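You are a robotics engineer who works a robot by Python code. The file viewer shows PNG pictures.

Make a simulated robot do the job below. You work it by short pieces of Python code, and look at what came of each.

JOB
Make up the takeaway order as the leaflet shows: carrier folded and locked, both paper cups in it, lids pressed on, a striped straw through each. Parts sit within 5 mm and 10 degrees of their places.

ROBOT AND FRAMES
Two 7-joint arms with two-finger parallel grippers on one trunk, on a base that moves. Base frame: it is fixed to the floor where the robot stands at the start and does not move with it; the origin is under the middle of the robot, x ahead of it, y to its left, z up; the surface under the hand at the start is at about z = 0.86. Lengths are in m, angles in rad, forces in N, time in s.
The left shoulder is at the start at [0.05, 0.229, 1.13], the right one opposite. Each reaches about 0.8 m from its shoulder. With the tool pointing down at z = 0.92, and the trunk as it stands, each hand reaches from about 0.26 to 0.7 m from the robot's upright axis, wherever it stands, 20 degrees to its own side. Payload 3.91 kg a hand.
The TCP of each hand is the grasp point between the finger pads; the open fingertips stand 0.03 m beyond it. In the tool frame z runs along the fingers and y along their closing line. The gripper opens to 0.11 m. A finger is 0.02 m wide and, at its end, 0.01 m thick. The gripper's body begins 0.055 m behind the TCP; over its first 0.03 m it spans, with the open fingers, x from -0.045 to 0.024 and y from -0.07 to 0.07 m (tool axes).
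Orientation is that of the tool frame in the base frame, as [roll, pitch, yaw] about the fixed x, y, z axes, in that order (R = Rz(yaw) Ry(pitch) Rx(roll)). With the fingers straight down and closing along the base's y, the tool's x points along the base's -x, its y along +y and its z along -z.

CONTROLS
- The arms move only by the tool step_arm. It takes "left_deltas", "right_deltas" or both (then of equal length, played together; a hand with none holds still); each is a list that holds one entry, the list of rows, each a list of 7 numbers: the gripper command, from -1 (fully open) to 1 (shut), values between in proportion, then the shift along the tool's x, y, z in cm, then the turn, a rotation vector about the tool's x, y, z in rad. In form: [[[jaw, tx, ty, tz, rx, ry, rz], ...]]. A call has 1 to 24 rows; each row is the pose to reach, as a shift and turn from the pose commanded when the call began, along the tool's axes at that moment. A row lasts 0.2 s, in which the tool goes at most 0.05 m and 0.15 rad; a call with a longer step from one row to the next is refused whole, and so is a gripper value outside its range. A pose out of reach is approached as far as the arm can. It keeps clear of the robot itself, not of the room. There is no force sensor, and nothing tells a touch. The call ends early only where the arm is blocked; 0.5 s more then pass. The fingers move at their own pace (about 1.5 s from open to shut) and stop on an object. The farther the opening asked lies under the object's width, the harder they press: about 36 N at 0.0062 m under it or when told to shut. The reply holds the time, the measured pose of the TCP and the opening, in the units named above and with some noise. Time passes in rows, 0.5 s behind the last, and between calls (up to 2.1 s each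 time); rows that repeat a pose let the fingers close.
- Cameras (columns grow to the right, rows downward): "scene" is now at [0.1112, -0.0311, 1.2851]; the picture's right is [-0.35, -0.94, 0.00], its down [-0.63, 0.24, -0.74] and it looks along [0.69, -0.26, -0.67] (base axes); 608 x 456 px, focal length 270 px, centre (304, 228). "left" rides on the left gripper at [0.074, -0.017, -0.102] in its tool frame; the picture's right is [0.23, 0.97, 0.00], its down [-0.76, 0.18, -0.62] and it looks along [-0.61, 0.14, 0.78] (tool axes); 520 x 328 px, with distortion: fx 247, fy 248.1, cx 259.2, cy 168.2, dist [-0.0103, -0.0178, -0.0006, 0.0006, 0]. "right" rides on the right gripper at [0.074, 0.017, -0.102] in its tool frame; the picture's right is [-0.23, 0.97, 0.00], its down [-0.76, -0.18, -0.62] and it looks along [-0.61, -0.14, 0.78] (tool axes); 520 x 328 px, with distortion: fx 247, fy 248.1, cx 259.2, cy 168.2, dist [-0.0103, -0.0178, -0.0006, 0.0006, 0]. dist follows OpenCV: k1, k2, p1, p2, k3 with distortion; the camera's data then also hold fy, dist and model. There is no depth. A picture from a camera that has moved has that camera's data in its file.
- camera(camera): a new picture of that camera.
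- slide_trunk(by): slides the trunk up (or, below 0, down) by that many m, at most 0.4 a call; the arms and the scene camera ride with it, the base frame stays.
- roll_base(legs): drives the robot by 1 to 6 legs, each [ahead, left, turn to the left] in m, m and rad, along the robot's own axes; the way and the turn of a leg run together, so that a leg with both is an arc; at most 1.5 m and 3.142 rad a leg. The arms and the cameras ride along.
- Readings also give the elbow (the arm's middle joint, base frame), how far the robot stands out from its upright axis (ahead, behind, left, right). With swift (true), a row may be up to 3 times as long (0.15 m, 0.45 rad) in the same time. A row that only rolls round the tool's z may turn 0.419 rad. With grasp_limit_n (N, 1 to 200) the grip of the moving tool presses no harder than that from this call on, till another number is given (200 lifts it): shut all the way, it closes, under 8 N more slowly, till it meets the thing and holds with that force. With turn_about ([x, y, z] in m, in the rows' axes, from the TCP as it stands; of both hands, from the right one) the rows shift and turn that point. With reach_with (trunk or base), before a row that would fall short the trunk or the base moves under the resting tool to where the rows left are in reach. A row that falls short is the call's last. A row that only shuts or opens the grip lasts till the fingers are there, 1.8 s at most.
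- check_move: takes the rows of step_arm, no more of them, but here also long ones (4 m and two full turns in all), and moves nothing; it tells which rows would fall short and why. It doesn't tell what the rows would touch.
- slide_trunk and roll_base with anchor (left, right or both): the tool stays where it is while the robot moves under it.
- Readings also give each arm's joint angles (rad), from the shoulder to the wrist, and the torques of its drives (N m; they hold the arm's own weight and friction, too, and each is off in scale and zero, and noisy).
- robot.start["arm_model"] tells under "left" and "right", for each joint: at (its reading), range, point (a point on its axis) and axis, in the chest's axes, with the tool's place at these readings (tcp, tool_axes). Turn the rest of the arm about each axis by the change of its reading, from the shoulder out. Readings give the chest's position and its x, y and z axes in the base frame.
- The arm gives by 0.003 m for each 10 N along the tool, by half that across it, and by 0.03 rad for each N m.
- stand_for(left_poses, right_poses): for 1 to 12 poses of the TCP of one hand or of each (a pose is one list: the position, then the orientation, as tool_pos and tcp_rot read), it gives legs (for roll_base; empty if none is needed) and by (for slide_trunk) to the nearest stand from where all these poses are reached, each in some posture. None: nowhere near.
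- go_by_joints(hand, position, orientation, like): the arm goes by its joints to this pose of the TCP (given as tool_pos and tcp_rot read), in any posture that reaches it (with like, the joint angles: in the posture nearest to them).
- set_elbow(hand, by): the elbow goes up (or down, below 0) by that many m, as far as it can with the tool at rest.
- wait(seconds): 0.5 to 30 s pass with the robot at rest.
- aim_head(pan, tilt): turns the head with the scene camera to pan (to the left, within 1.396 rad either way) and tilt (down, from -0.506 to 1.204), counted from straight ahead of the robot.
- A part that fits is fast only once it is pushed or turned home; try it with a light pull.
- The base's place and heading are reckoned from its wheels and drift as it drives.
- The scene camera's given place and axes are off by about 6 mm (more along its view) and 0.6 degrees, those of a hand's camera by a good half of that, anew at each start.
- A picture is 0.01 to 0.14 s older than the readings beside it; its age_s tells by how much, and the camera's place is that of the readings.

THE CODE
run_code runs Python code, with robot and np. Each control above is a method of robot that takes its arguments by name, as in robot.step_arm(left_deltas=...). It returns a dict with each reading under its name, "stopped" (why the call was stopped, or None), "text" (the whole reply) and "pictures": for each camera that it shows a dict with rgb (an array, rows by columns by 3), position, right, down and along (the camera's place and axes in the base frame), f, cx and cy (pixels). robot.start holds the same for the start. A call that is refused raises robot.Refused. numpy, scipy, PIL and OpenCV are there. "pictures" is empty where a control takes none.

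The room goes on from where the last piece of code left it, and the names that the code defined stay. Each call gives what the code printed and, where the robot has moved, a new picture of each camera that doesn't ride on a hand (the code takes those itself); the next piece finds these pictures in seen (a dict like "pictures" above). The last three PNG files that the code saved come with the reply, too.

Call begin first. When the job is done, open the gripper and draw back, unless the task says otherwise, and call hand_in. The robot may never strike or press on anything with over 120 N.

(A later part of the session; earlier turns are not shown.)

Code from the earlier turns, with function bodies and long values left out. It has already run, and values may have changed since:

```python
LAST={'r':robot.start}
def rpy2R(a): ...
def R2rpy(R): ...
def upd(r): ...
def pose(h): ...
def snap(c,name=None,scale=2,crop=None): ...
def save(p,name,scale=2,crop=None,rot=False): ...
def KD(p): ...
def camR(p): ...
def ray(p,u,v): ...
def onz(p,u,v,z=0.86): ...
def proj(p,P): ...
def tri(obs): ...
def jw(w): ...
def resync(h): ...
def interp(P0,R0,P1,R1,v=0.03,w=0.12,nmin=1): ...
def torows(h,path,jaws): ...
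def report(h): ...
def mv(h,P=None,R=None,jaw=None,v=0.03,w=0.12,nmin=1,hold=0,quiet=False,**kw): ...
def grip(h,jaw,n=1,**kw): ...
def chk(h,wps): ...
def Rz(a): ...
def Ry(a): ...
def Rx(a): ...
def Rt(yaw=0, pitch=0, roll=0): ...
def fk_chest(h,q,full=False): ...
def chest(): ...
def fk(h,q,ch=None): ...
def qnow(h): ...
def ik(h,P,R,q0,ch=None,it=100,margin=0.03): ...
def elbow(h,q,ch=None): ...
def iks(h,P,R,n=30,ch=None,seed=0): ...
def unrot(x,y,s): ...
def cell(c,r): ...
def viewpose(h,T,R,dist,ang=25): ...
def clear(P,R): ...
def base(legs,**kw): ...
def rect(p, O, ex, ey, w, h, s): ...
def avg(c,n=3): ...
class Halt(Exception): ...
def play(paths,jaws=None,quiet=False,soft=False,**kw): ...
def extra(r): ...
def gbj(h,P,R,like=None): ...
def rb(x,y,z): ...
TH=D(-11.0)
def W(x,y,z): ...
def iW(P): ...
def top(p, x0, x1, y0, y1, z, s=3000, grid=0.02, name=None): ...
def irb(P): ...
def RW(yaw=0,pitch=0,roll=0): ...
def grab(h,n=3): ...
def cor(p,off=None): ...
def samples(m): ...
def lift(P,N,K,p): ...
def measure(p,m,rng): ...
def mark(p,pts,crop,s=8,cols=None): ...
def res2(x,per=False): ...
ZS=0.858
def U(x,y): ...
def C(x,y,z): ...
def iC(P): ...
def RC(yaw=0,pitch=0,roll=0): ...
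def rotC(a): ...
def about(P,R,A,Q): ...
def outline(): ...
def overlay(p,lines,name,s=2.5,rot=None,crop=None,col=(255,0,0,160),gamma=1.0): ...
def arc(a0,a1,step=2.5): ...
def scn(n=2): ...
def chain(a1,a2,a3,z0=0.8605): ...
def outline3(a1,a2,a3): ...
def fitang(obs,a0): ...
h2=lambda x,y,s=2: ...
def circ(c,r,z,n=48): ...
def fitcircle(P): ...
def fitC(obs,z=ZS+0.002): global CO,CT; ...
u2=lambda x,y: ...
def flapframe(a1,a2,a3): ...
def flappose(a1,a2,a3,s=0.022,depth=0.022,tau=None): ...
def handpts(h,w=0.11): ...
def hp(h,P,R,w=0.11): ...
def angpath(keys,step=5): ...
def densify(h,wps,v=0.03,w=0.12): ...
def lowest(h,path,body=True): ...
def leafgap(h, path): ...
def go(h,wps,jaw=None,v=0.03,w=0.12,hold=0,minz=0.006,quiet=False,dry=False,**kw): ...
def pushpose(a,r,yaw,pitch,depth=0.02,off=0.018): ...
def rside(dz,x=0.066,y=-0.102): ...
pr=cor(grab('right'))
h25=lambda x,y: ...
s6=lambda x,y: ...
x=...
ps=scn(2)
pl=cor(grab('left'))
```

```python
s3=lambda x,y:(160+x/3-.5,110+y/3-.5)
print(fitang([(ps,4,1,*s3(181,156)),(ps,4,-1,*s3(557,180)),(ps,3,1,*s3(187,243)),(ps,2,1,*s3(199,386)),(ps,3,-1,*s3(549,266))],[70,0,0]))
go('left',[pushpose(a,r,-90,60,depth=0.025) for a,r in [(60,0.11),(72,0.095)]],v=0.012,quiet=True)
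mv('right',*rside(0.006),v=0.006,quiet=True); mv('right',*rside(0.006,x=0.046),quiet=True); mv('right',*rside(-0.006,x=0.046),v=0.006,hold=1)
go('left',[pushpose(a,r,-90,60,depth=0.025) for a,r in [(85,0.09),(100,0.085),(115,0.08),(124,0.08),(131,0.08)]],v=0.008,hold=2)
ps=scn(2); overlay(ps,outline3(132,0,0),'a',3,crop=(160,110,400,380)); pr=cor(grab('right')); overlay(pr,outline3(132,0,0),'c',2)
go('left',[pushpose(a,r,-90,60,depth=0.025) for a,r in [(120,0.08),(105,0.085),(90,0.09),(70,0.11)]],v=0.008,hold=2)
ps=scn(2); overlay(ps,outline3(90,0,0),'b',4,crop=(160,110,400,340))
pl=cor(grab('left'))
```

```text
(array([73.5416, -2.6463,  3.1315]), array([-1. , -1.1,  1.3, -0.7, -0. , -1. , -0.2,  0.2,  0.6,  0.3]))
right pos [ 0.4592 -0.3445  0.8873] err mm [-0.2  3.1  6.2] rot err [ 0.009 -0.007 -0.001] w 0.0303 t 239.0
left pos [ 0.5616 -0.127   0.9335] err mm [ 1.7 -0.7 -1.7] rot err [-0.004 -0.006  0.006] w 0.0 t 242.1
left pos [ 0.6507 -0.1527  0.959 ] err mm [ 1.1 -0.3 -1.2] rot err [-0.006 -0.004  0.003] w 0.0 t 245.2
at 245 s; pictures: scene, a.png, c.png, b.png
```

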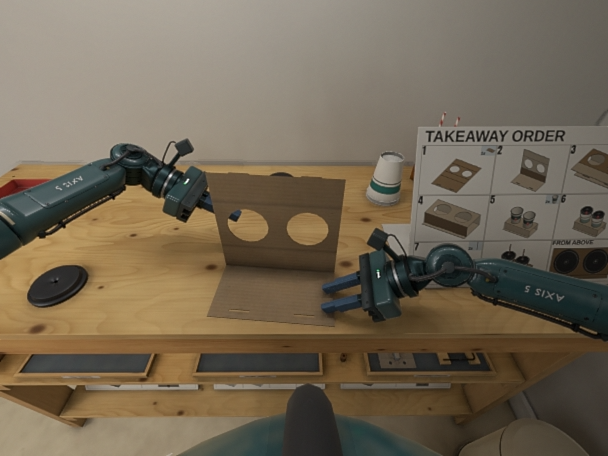

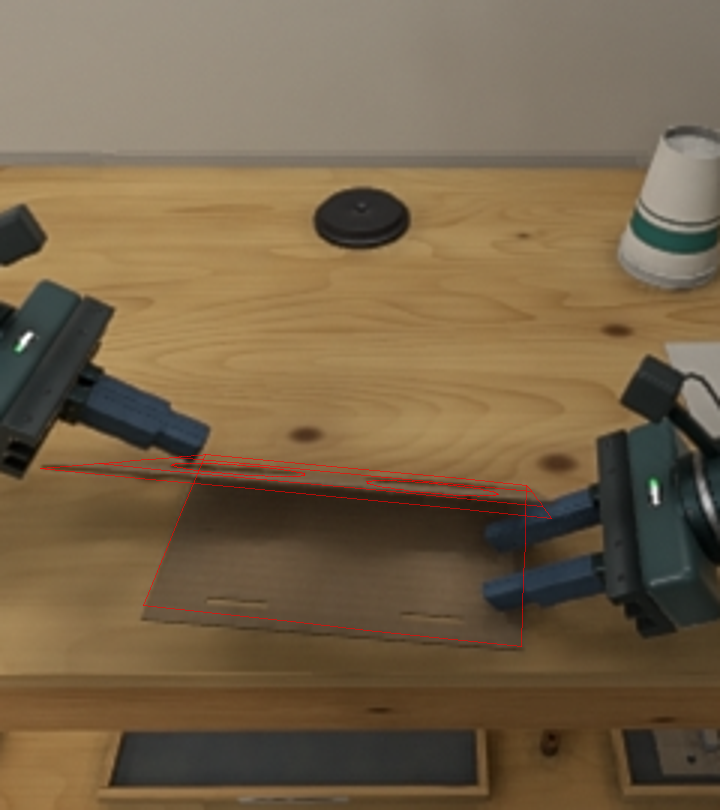

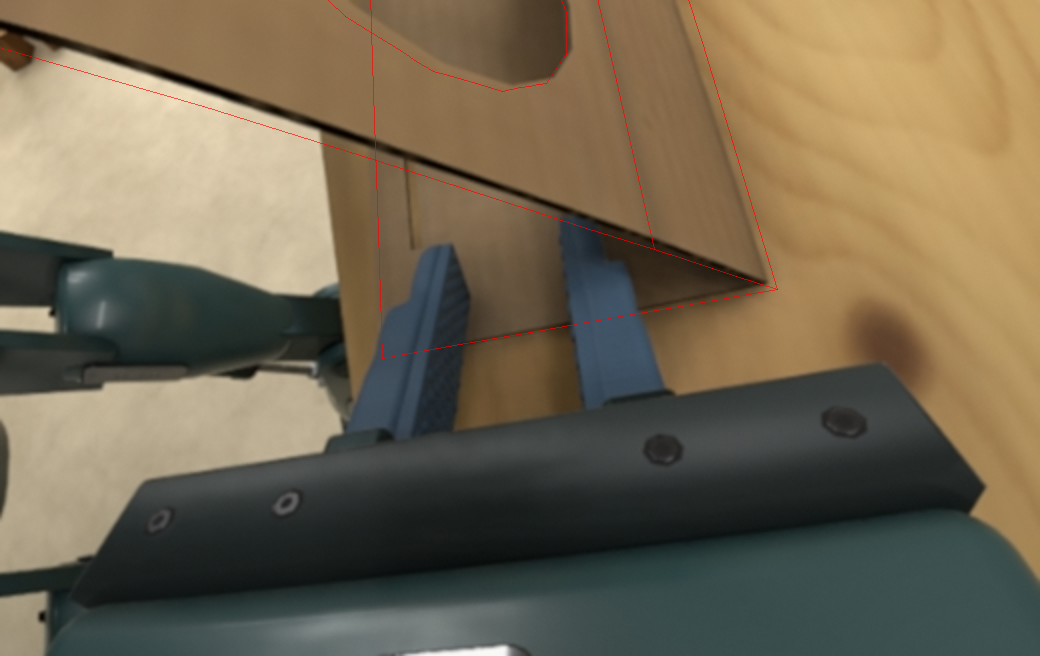

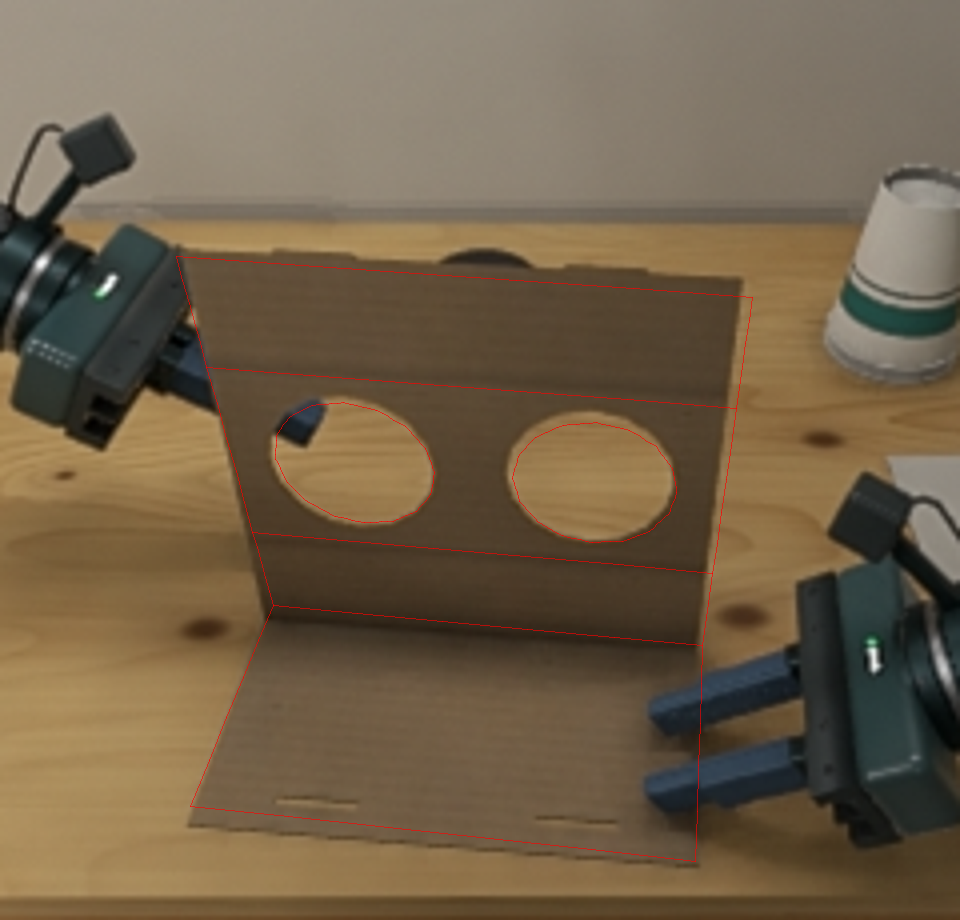

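```python
s4=lambda x,y:(160+x/4-.5,110+y/4-.5)
x=fitC([((0,0.115),ps,*s4(187,824)),((0,-0.115),ps,*s4(699,863)),((0.12,0.115),ps,*s4(266,620)),((0.12,-0.115),ps,*s4(703,649)),((0.12,-0.115),pr,*h2(766,283)),((0.0165,-0.0795),pr,*h2(416,249))],ZS+0.0025)
CO=x[:2];CT=x[2]
print(fitang([(ps,4,1,*s4(174,244)),(ps,4,-1,*s4(743,280)),(ps,3,-1,*s4(728,393))],[85,0,0]))
mv('right',*rside(-0.008,x=0.046),v=0.006,hold=1)
go('left',[pushpose(a,r,-90,60,depth=0.025) for a,r in [(85,0.10),(100,0.10),(115,0.10),(127,0.10),(135,0.10)]],v=0.008,hold=2)
pr=cor(grab('right')); overlay(pr,outline3(135,0,0),'c',2)
go('left',[pushpose(a,r,-90,60,depth=0.025) for a,r in [(120,0.1),(105,0.1),(90,0.1),(75,0.11)]],v=0.012,hold=1)
mv('right',*rside(0.006,x=0.046),v=0.006,quiet=True); mv('right',*rside(0.006,x=0.070),quiet=True); mv('right',*rside(-0.008,x=0.070),v=0.006,hold=1)
go('left',[pushpose(75,0.11,-90,60,depth=-0.06),(C(0.10,0.20,1.0),RC(-90,55,180))],jaw=jw(0.05),hold=1)
ps=scn(3); overlay(ps,outline3(90,0,0),'b',4,crop=(160,110,400,340))
pl=cor(grab('left'));overlay(pl,outline3(90,0,0),'a',2.5); pr=cor(grab('right')); overlay(pr,outline3(90,0,0),'c',2.5)
```

```text
C [-0.007   0.0357 -0.0606] -3.474913506718638 [-0.3 -0.1 -1.4 -0.2  1.4  0.9  0.3  2.   0.3 -0.9 -0.2 -1.6]
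(array([85.3709,  0.0001,  1.2922]), array([ 1.1,  1.1,  0.8, -0.4,  0.9, -0. ]))
right pos [ 0.4594 -0.3462  0.8858] err mm [2.6 1.2 6.7] rot err [ 0.012 -0.008  0.   ] w 0.0303 t 245.7
left pos [ 0.5341 -0.1185  0.9451] err mm [ 1.3  0.1 -1.3] rot err [-0.001 -0.006  0.005] w 0.0 t 249.8
left pos [ 0.6346 -0.1451  0.9644] err mm [ 1.3 -0.6 -0.2] rot err [-0.001 -0.005  0.005] w 0.0 t 252.8
right pos [ 0.4824 -0.3509  0.8864] err mm [2.3 2.5 7.3] rot err [ 0.012 -0.008 -0.001] w 0.0303 t 255.4
left pos [ 0.5904 -0.0504  0.9989] err mm [ 0.7 -0.5 -1.1] rot err [-0.005 -0.005  0.004] w 0.0498 t 257.2
at 257 s; pictures: scene, b.png, a.png, c.png
```

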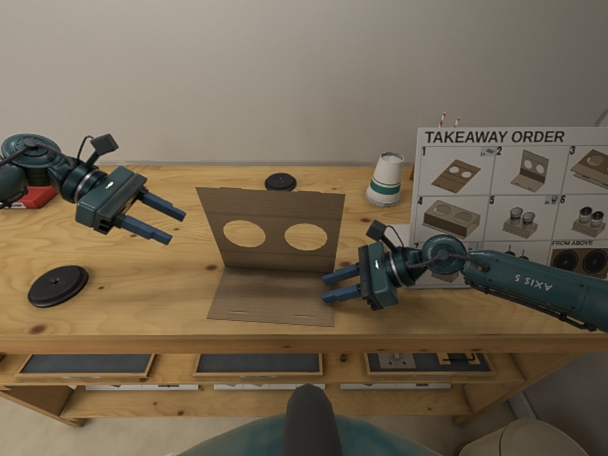

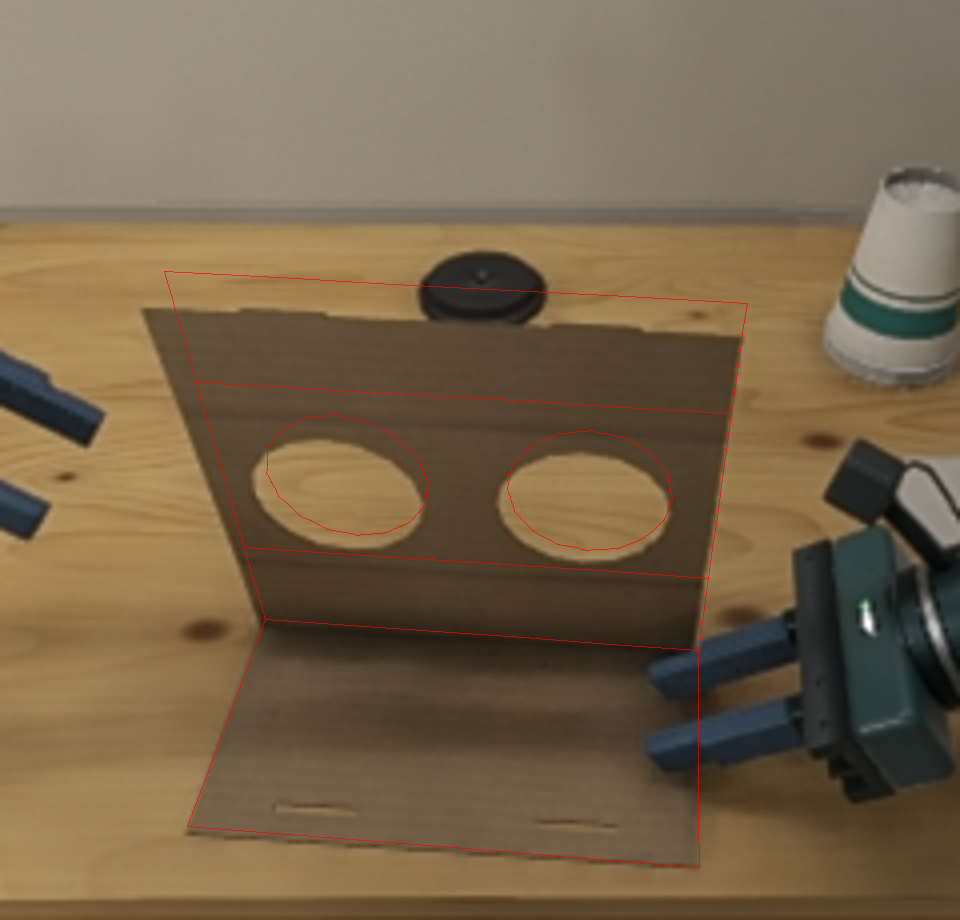

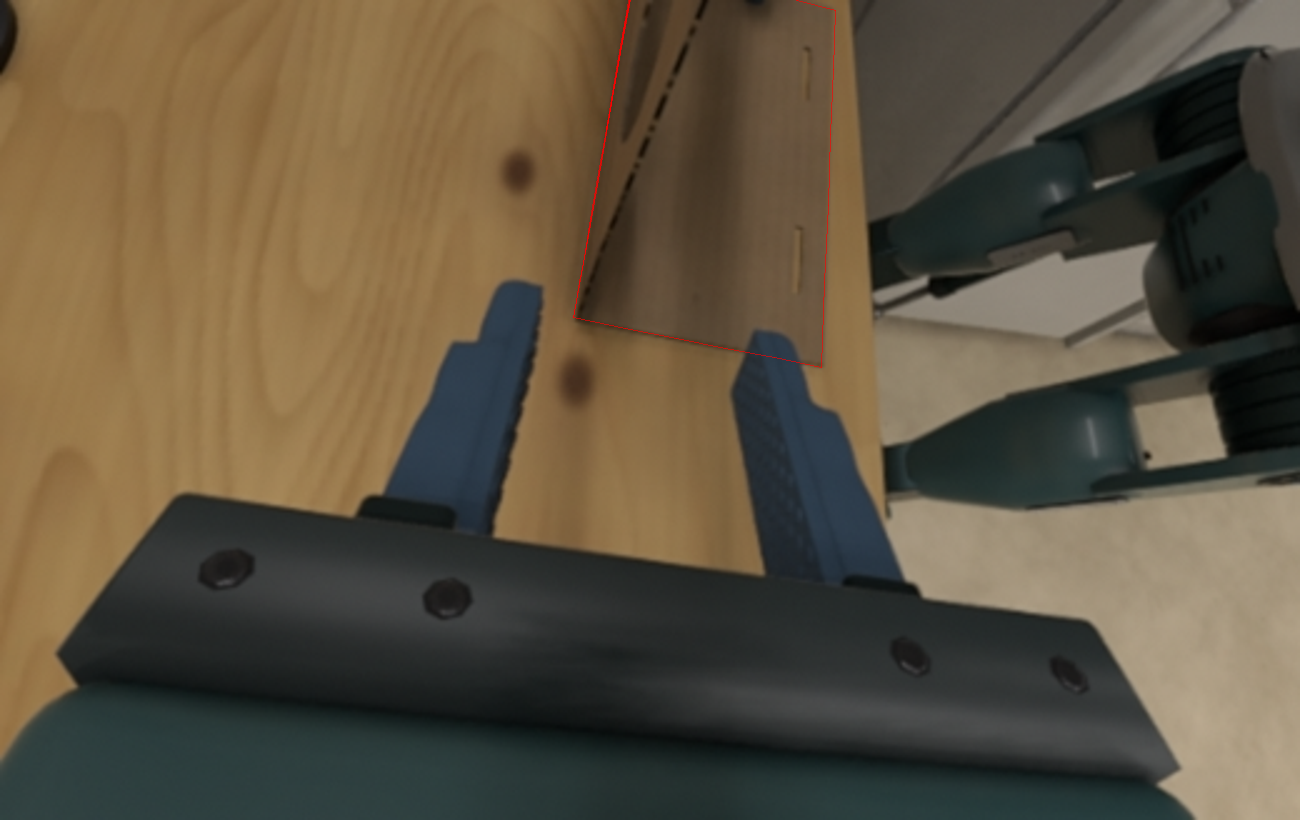

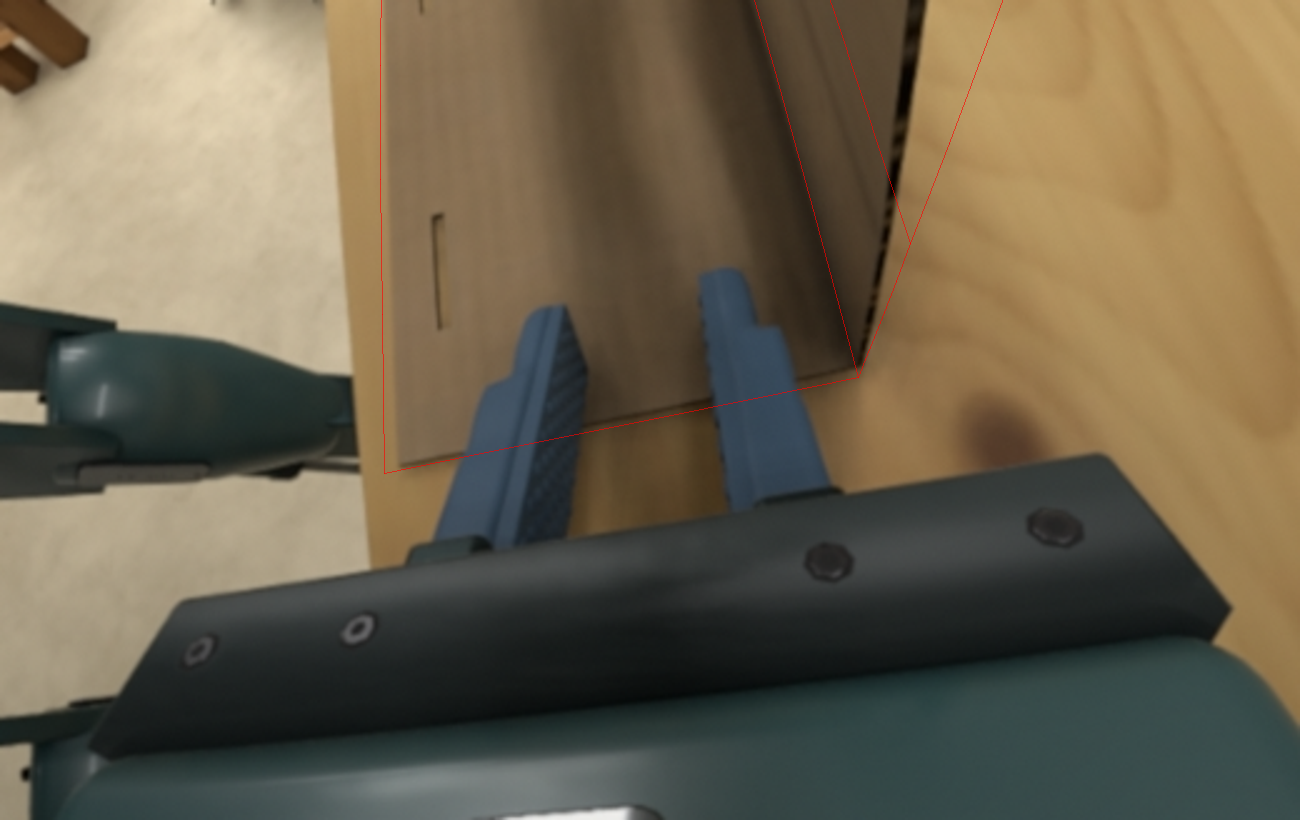

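```python
x=fitC([((0,0.115),pl,*h25(822,366)),((0.12,0.115),pl,*h25(577,319)),((0,-0.115),pl,*h25(836,11)),((0.0165,0.0415),pl,*h25(799,227)),((0.0165,0.0795),pl,*h25(797,293)),((0.0165,-0.0795),pl,*h25(807,48)),((0.0165,-0.0415),pl,*h25(809,100))],ZS+0.002)
CO=x[:2];CT=x[2]
print(fitang([(ps,4,1,*s4(141,308)),(ps,4,-1,*s4(742,338)),(ps,3,-1,*s4(725,438)),(ps,3,1,*s4(183,415)),(pl,1,1,*h25(577,319))],[95,0,0]))
for a in [95,96,97,98]:
    pts=chain(a,0,0); print(a,[ (proj(pl,C(*[(pts[1]+(pts[3]-pts[1])*t)[0],0.115,(pts[1]+(pts[3]-pts[1])*t)[1]]))[0]*2.5).round() for t in (0.6,0.8,1.0)])
keys=[(97,0,0),(90,22,0),(72,60,0),(58,100,0),(62,95,25),(75,75,65),(90,60,98),(90,76,92),(90,84,91),(90,90,90)]
for a in angpath(keys,15):
    P,R=flappose(*a); pts=chain(*a); print(a.round(),round(hp('left',P,R,0.003)[8:,2].min()-ZS,3),(pts[4]-[0,0.8605]).round(3))
```

```text
C [-0.0085  0.0347 -0.0582] -3.3352719244002316 [-1.2 -0.2 -0.1 -0.8 -0.3 -0.4 -0.1  0.4  0.7  0.4 -0.9 -0.1  1.9  0.6]
(array([95.8968, -0.0009, -0.4372]), array([ 1. , -0.1,  2.3,  0.6,  2.4,  1.2,  0.3, -1.2,  0.2, -0.8]))
95 [array([628., 187.]), array([658., 113.]), array([701.,   7.])]
96 [array([633., 189.]), array([666., 116.]), array([713.,  12.])]
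97 [array([638., 190.]), array([674., 119.]), array([725.,  16.])]
98 [array([643., 192.]), array([682., 121.]), array([736.,  21.])]
[97.  0.  0.] 0.027 [0.094 0.213]
[94. 11.  0.] 0.023 [0.077 0.21 ]
[90. 22.  0.] 0.019 [0.061 0.204]
[84. 35.  0.] 0.016 [0.05  0.195]
[78. 47.  0.] 0.013 [0.04  0.185]
[72. 60.  0.] 0.01 [0.031 0.172]
[67. 73.  0.] 0.007 [0.019 0.153]
[63. 87.  0.] 0.005 [0.009 0.131]
[ 58. 100.   0.] 0.004 [0.003 0.107]
[60. 98. 12.] 0.014 [-0.002  0.098]
[62. 95. 25.] 0.022 [-0.004  0.088]
[66. 88. 38.] 0.024 [-0.005  0.083]
[71. 82. 52.] 0.028 [-0.004  0.079]
[75. 75. 65.] 0.035 [-0.     0.074]
[80. 70. 76.] 0.04 [0.002 0.067]
[85. 65. 87.] 0.048 [0.005 0.061]
[90. 60. 98.] 0.057 [0.01  0.057]
[90. 68. 95.] 0.045 [0.008 0.042]
[90. 76. 92.] 0.032 [0.008 0.027]
[90. 84. 91.] 0.02 [0.012 0.012]
[90. 90. 90.] 0.011 [0.016 0.001]
at 257 s; pictures: none, as the robot has not moved
```

```python
A0=(96,0,0); Pp,Rp=flappose(*A0); pre=Pp-Rp[:,2]*0.0+Rz(TH+CT)@np.array([0,0.045,0])
hub=pre+Rz(TH+CT)@np.array([0,0.02,0.02])
wps=[(hub,flappose(90,f-90,0)[1]) for f in (270,225,180,135,96)]+[(pre,Rp)]
go('left',wps,jaw=jw(0.035),hold=2); print(qnow('left'),iW(LAST['r']['left_elbow']))
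pl=cor(grab('left'));overlay(pl,outline3(*A0),'a',2.5,rot=True)
ps=scn(2); overlay(ps,outline3(*A0),'b',3,crop=(20,110,400,340))
```

```text
left pos [ 0.5828 -0.0818  1.0366] err mm [ 1.9  0.3 -2. ] rot err [-0.005 -0.005  0.008] w 0.0347 t 264.5
[ 1.241  0.969 -1.667  1.306  0.332  1.489  0.988] [-0.1443  0.445   1.0929]
at 265 s; pictures: scene, a.png, b.png
```

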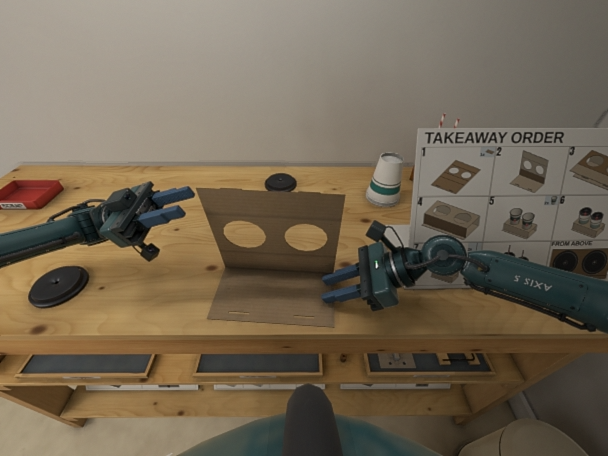

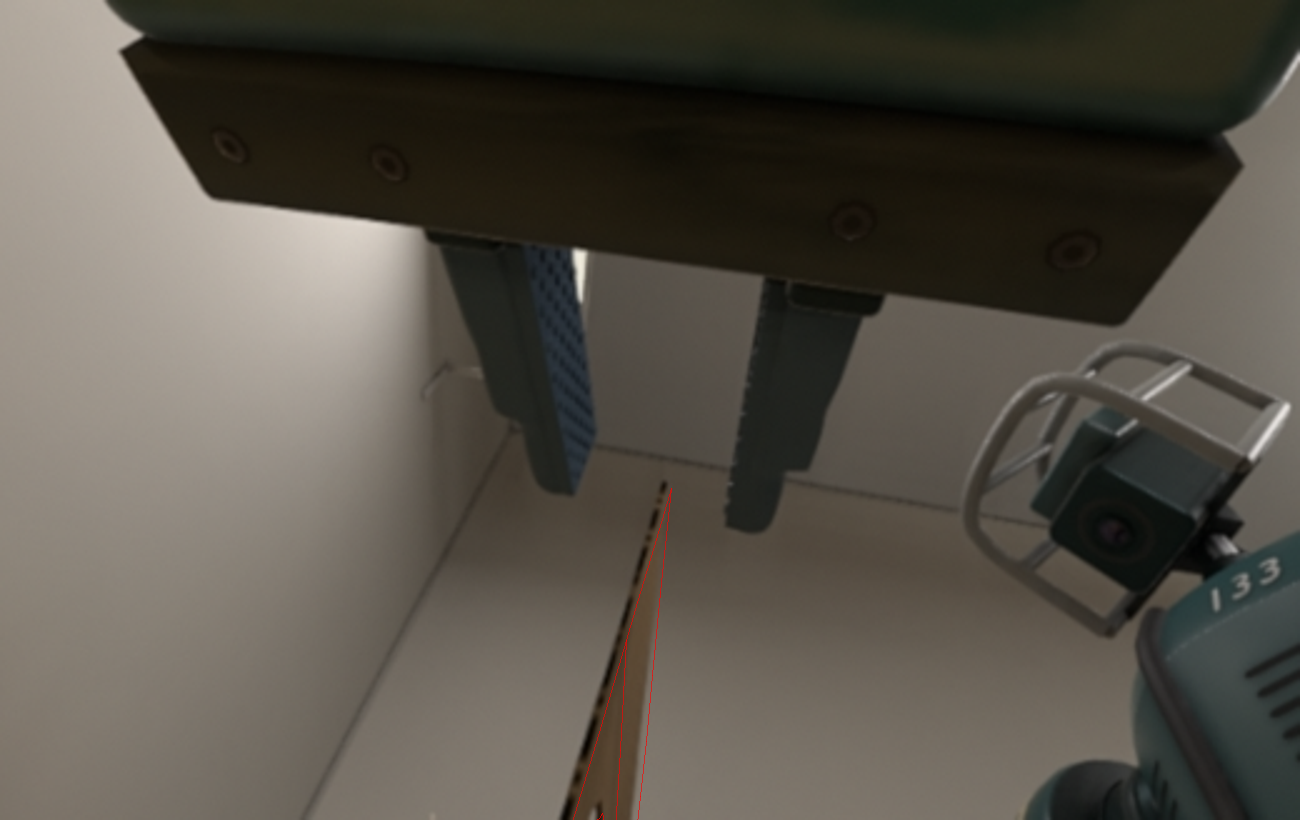

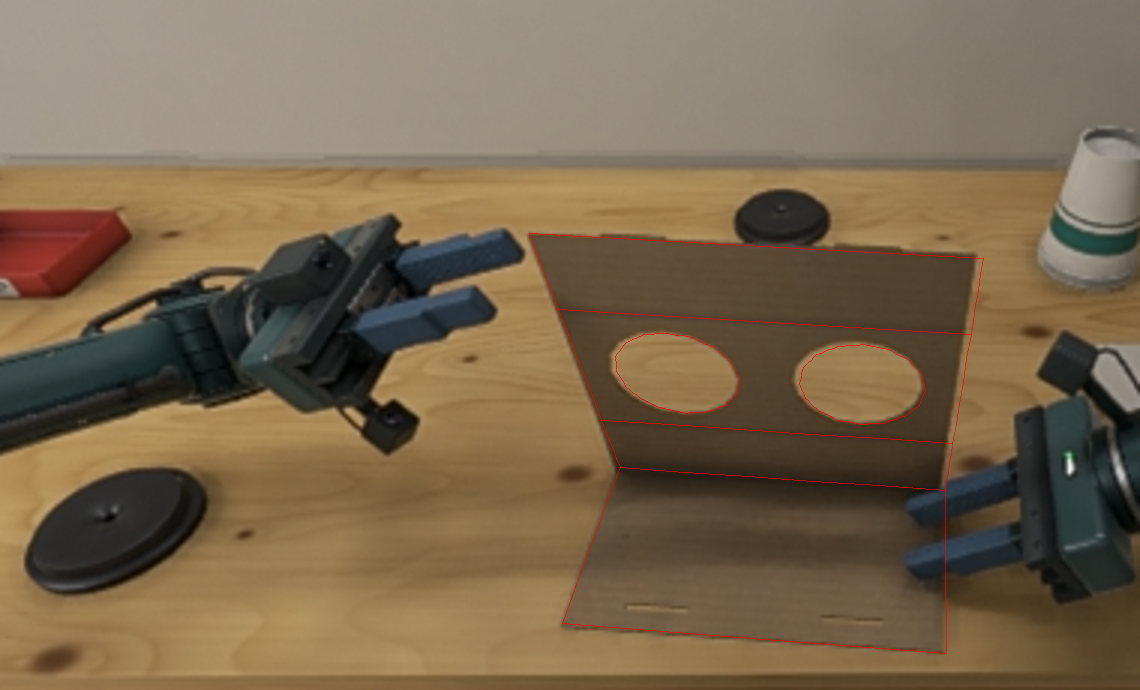

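```python
go('left',[(Pp,Rp)],jaw=jw(0.016),v=0.008,hold=2)
grip('left',1,grasp_limit_n=30); grip('left',1,2)
pl=cor(grab('left'));overlay(pl,outline3(*A0),'a',2.5,rot=True)
ps=scn(3); overlay(ps,outline3(*A0),'b',6,crop=(150,160,350,330)); print(qnow('left'))
```

```text
left pos [ 0.5709 -0.1253  1.0377] err mm [ 1.1  0.4 -0.9] rot err [-0.006 -0.003  0.005] w 0.017 t 266.8
left pos [ 0.5713 -0.1254  1.0374] err mm [ 1.5  0.3 -1.2] rot err [-0.007 -0.004  0.01 ] w 0.0012 t 267.8
left pos [ 0.5712 -0.1254  1.0375] err mm [ 1.4  0.3 -1.1] rot err [-0.007 -0.004  0.01 ] w 0.0012 t 268.3
[ 1.229  0.929 -1.649  1.396  0.332  1.365  0.951]
at 268 s; pictures: scene, a.png, b.png
```

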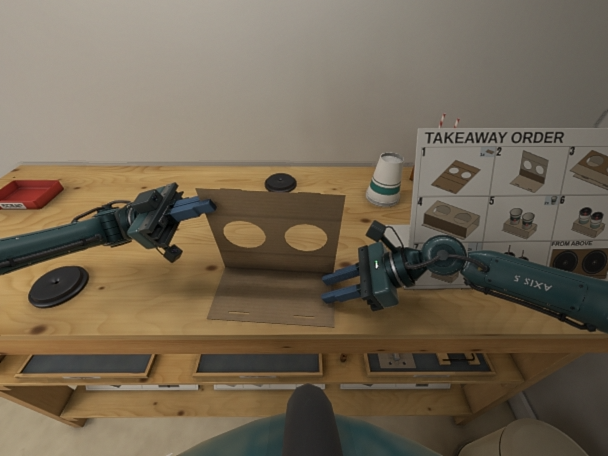

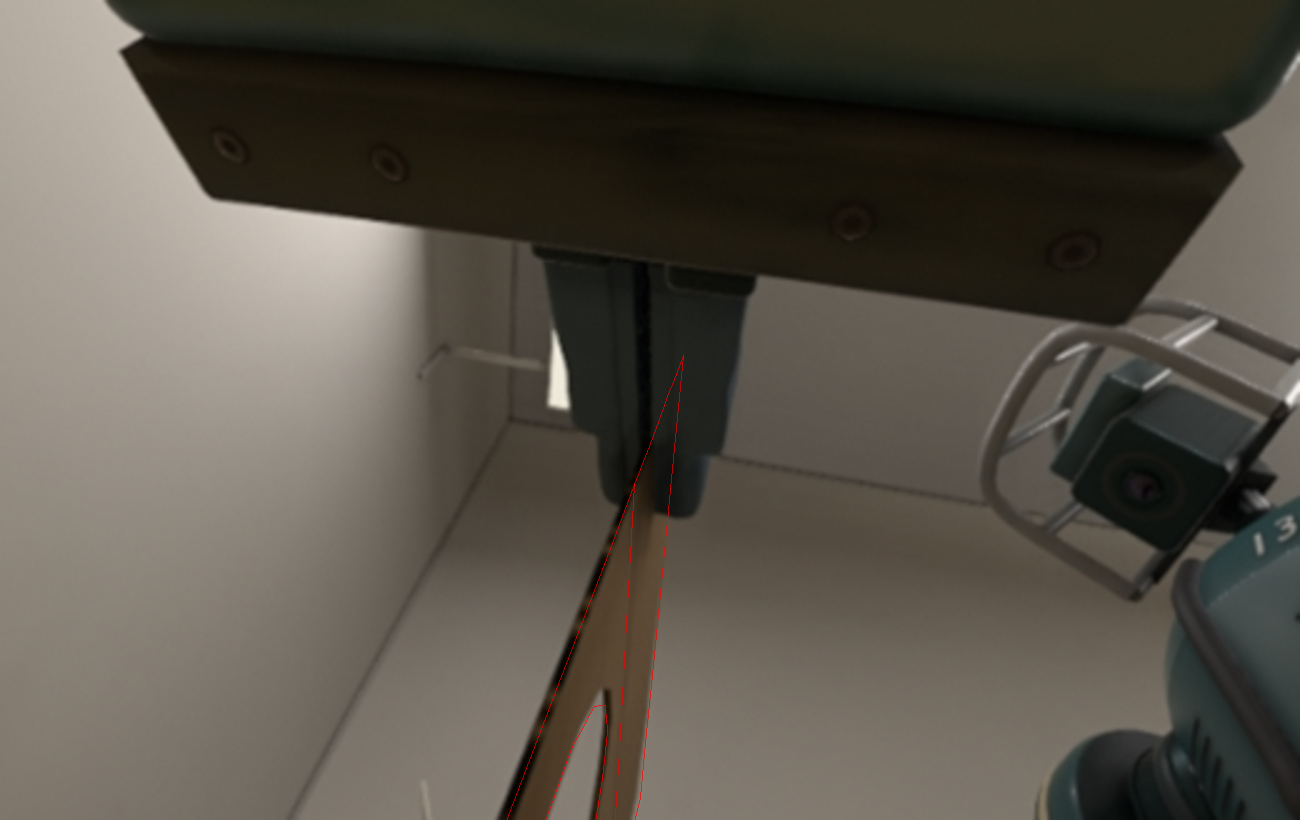

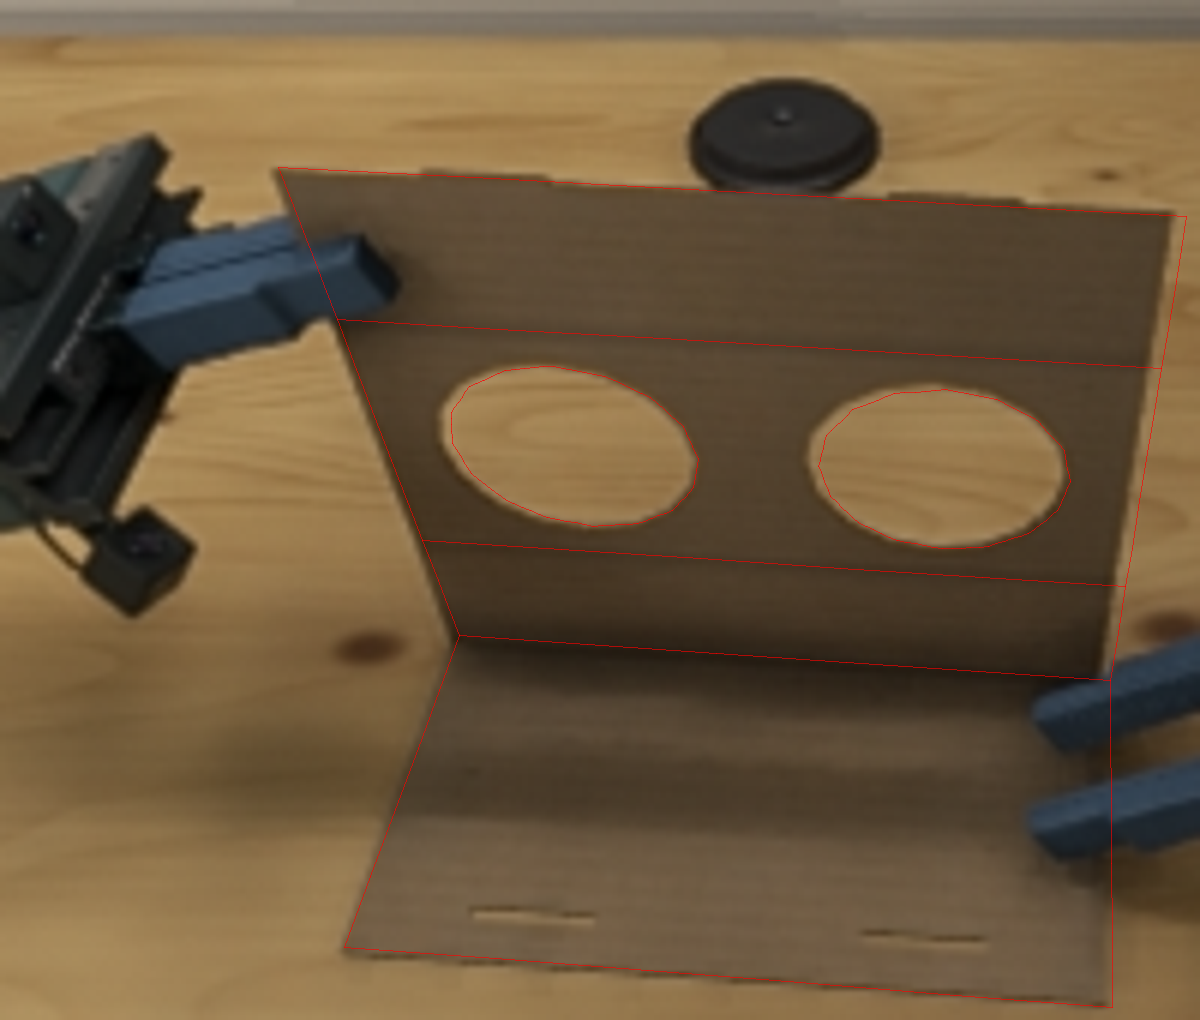

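```python
CUR=np.array(A0,float)
def fold(keys,step=3,dry=False,hold=1,**kw):
    global CUR
    ap=angpath([CUR]+keys,step)[1:]
    go('left',[flappose(*a) for a in ap],hold=hold,minz=0.004,dry=dry,**kw)
    if not dry: CUR=np.array(keys[-1],float); print(qnow('left'),LAST['r']['left_joint torques']); report('right')
def look3(crop=(150,160,370,340)):
    global pl,pr,ps
    pl=cor(grab('left'));overlay(pl,outline3(*CUR),'a',2); pr=cor(grab('right'));overlay(pr,outline3(*CUR),'c',2)
    ps=scn(3); overlay(ps,outline3(*CUR),'b',5,crop=crop)
fold([(88,22,0),(70,55,0),(58,88,5),(58,100,25),(72,78,65),(90,60,95),(90,76,92),(90,84,91),(90,90,90)],dry=True)
fold([(88,22,0),(80,37,0)])
look3()
```

```text
CHECK left every row is in reach 24 low 0.009 leaflet 0.331
left pos [ 0.544  -0.1179  1.0257] err mm [0.6 1.1 0.4] rot err [-0.007 -0.003  0.005] w 0.0012 t 271.4
[ 1.21   0.942 -1.634  1.415  0.232  1.447  0.621] [6.49, 1.41, 2.84, -0.45, 0.01, -0.44, 0.1]
right pos [ 0.481  -0.3508  0.8857] err mm [0.9 2.6 6.6] rot err [ 0.015 -0.008 -0.001] w 0.0303 t 271.4
at 271 s; pictures: scene, a.png, c.png, b.png
```

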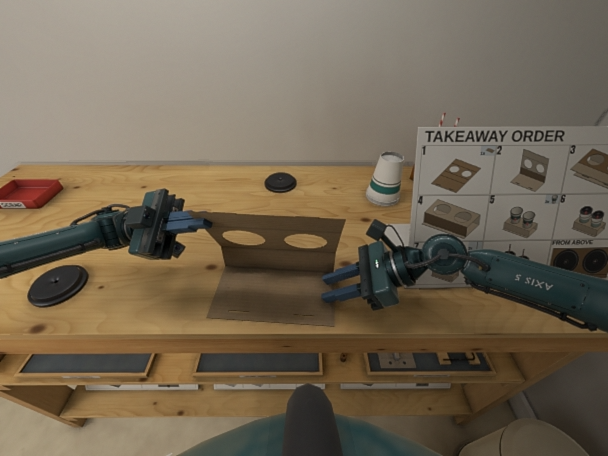

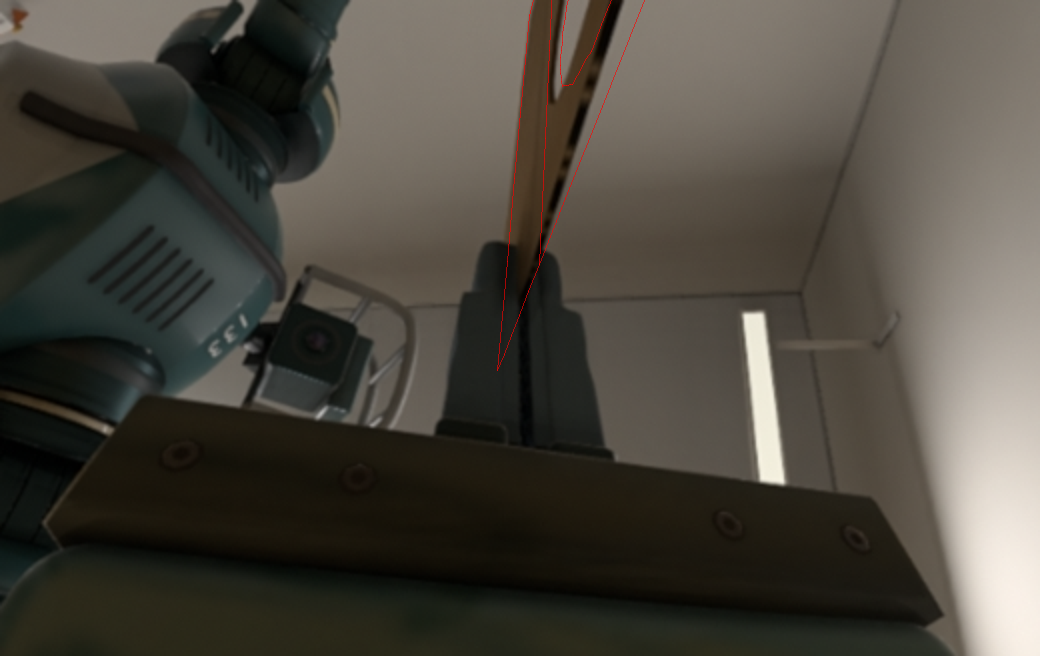

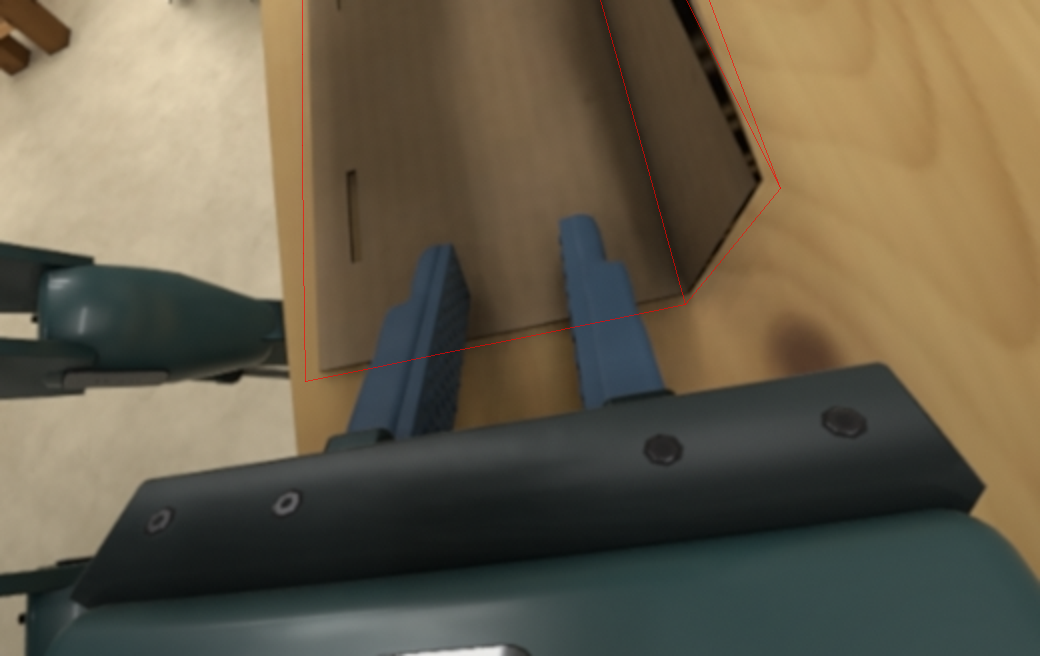

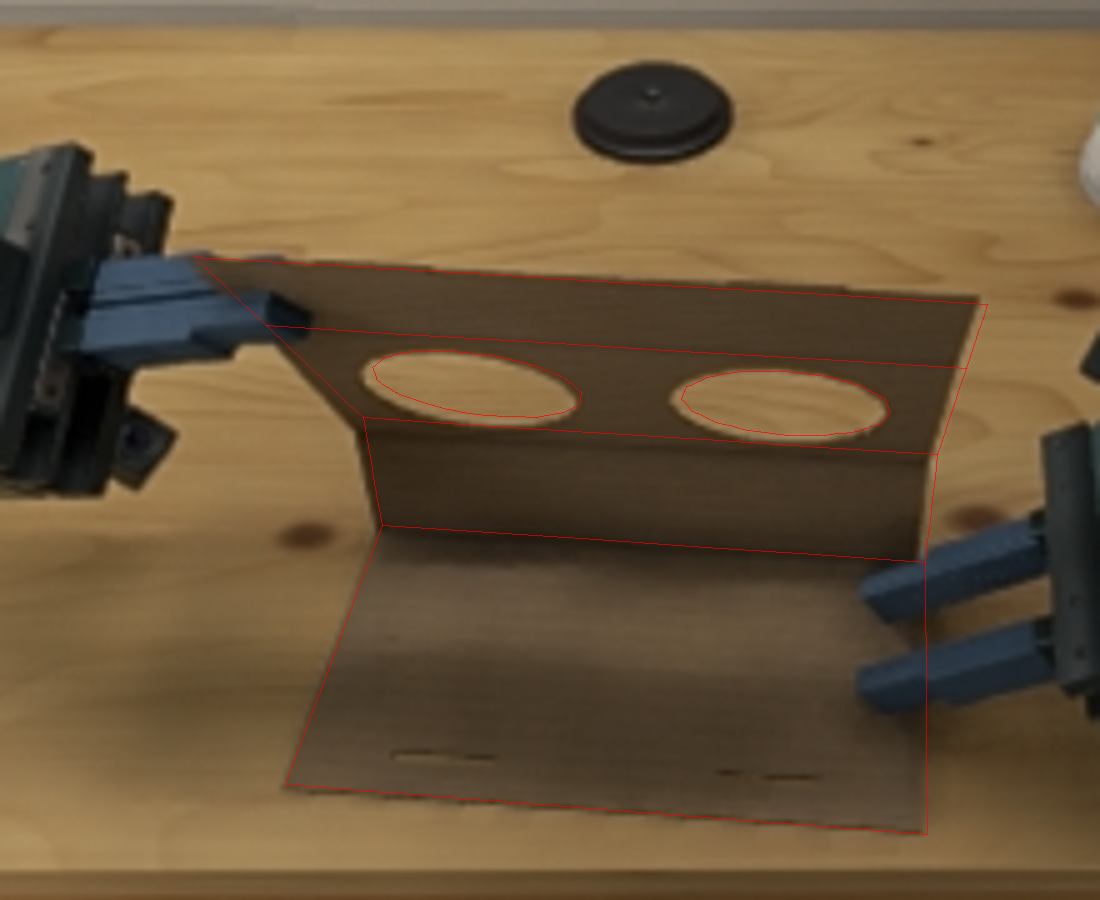

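```python
fold([(70,55,0),(58,88,5)])
look3()
```

```text
left pos [ 0.5179 -0.113   0.9738] err mm [ 0.5 -0.7 -1.7] rot err [-0.003 -0.002  0.002] w 0.0012 t 275.3
[ 1.14   0.908 -1.595  1.358  0.003  1.541  0.058] [8.1, 2.14, 4.59, -0.42, 1.24, -0.25, 0.03]
right pos [ 0.4813 -0.3508  0.8857] err mm [1.2 2.6 6.6] rot err [ 0.015 -0.007 -0.002] w 0.0303 t 275.3
at 275 s; pictures: scene, a.png, c.png, b.png
```

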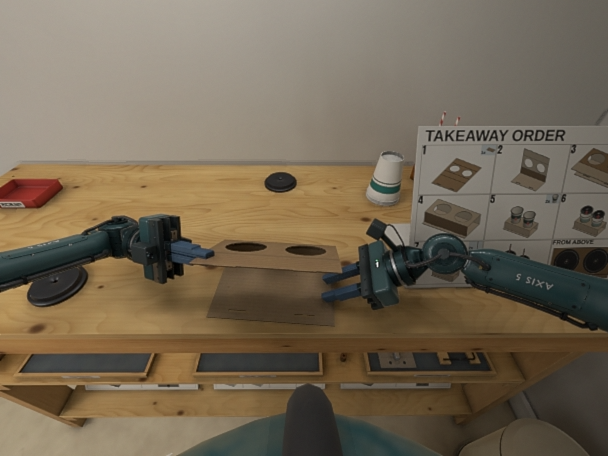

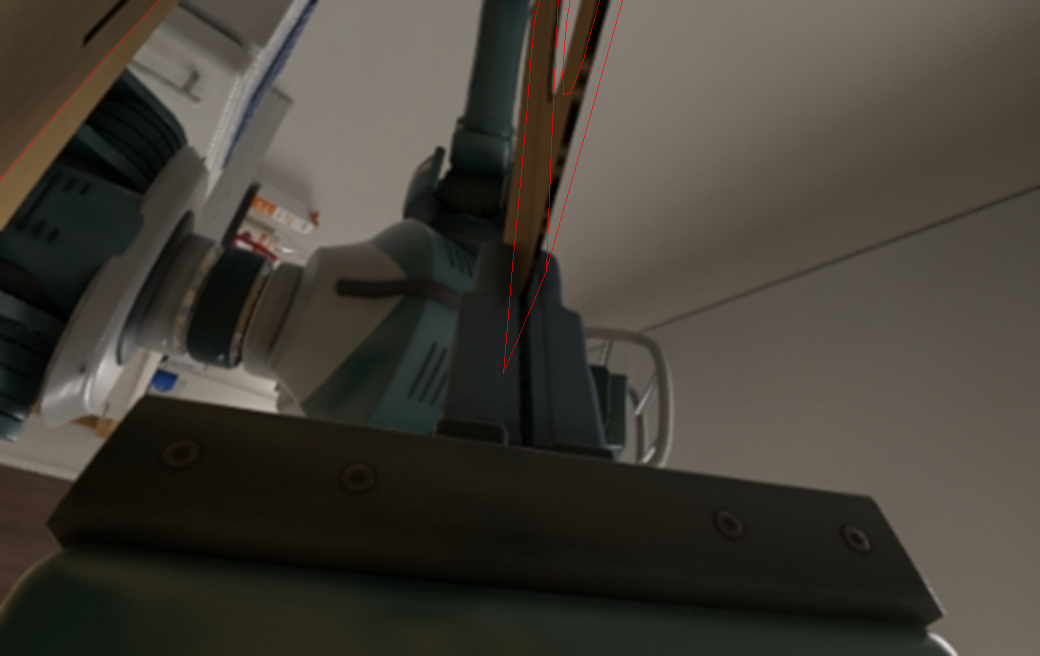

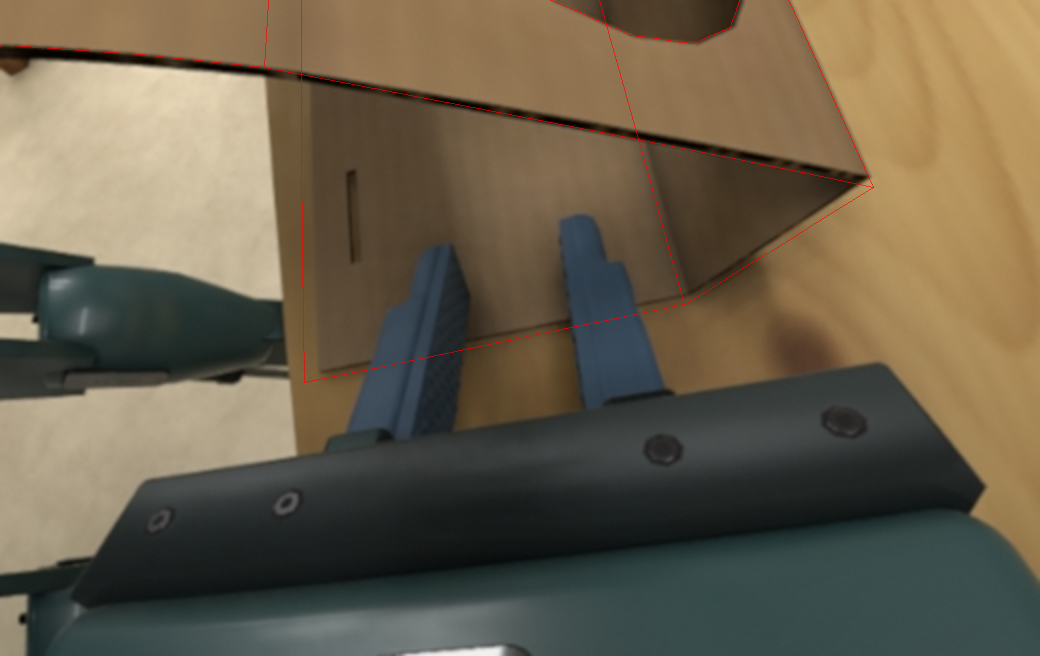

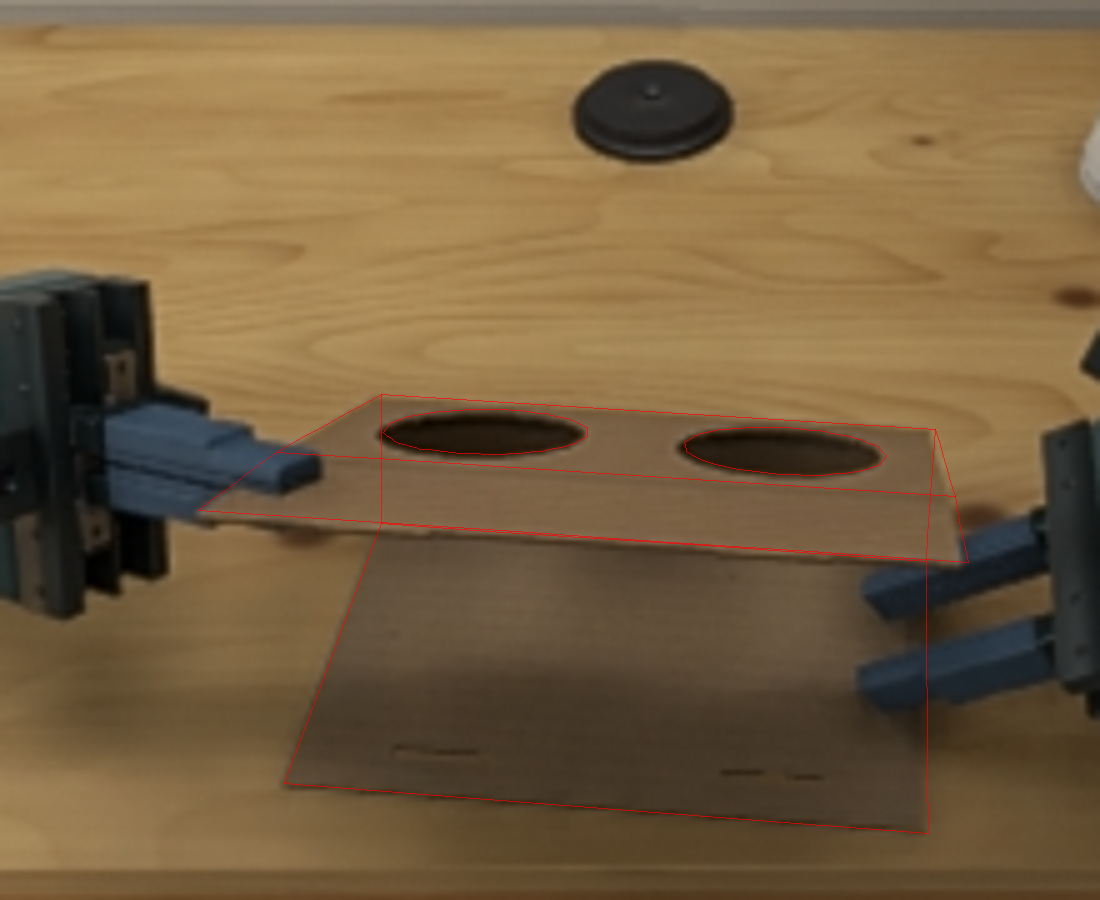

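```python
fold([(58,101,25),(72,78,65),(90,60,96),(90,76,92),(90,82,91)])
look3()
```

```text
left pos [ 0.4865 -0.1047  0.9102] err mm [ 0.2 -0.3 -1.9] rot err [-0.004 -0.001  0.007] w 0.0012 t 285.1
[ 0.918  1.162 -1.326  1.77  -0.55   1.007 -1.585] [6.74, 3.08, 4.94, 1.54, 0.92, 0.12, 0.12]
right pos [ 0.4815 -0.3509  0.8857] err mm [1.4 2.5 6.6] rot err [ 0.016 -0.007  0.002] w 0.0303 t 285.1
at 285 s; pictures: scene, a.png, c.png, b.png
```

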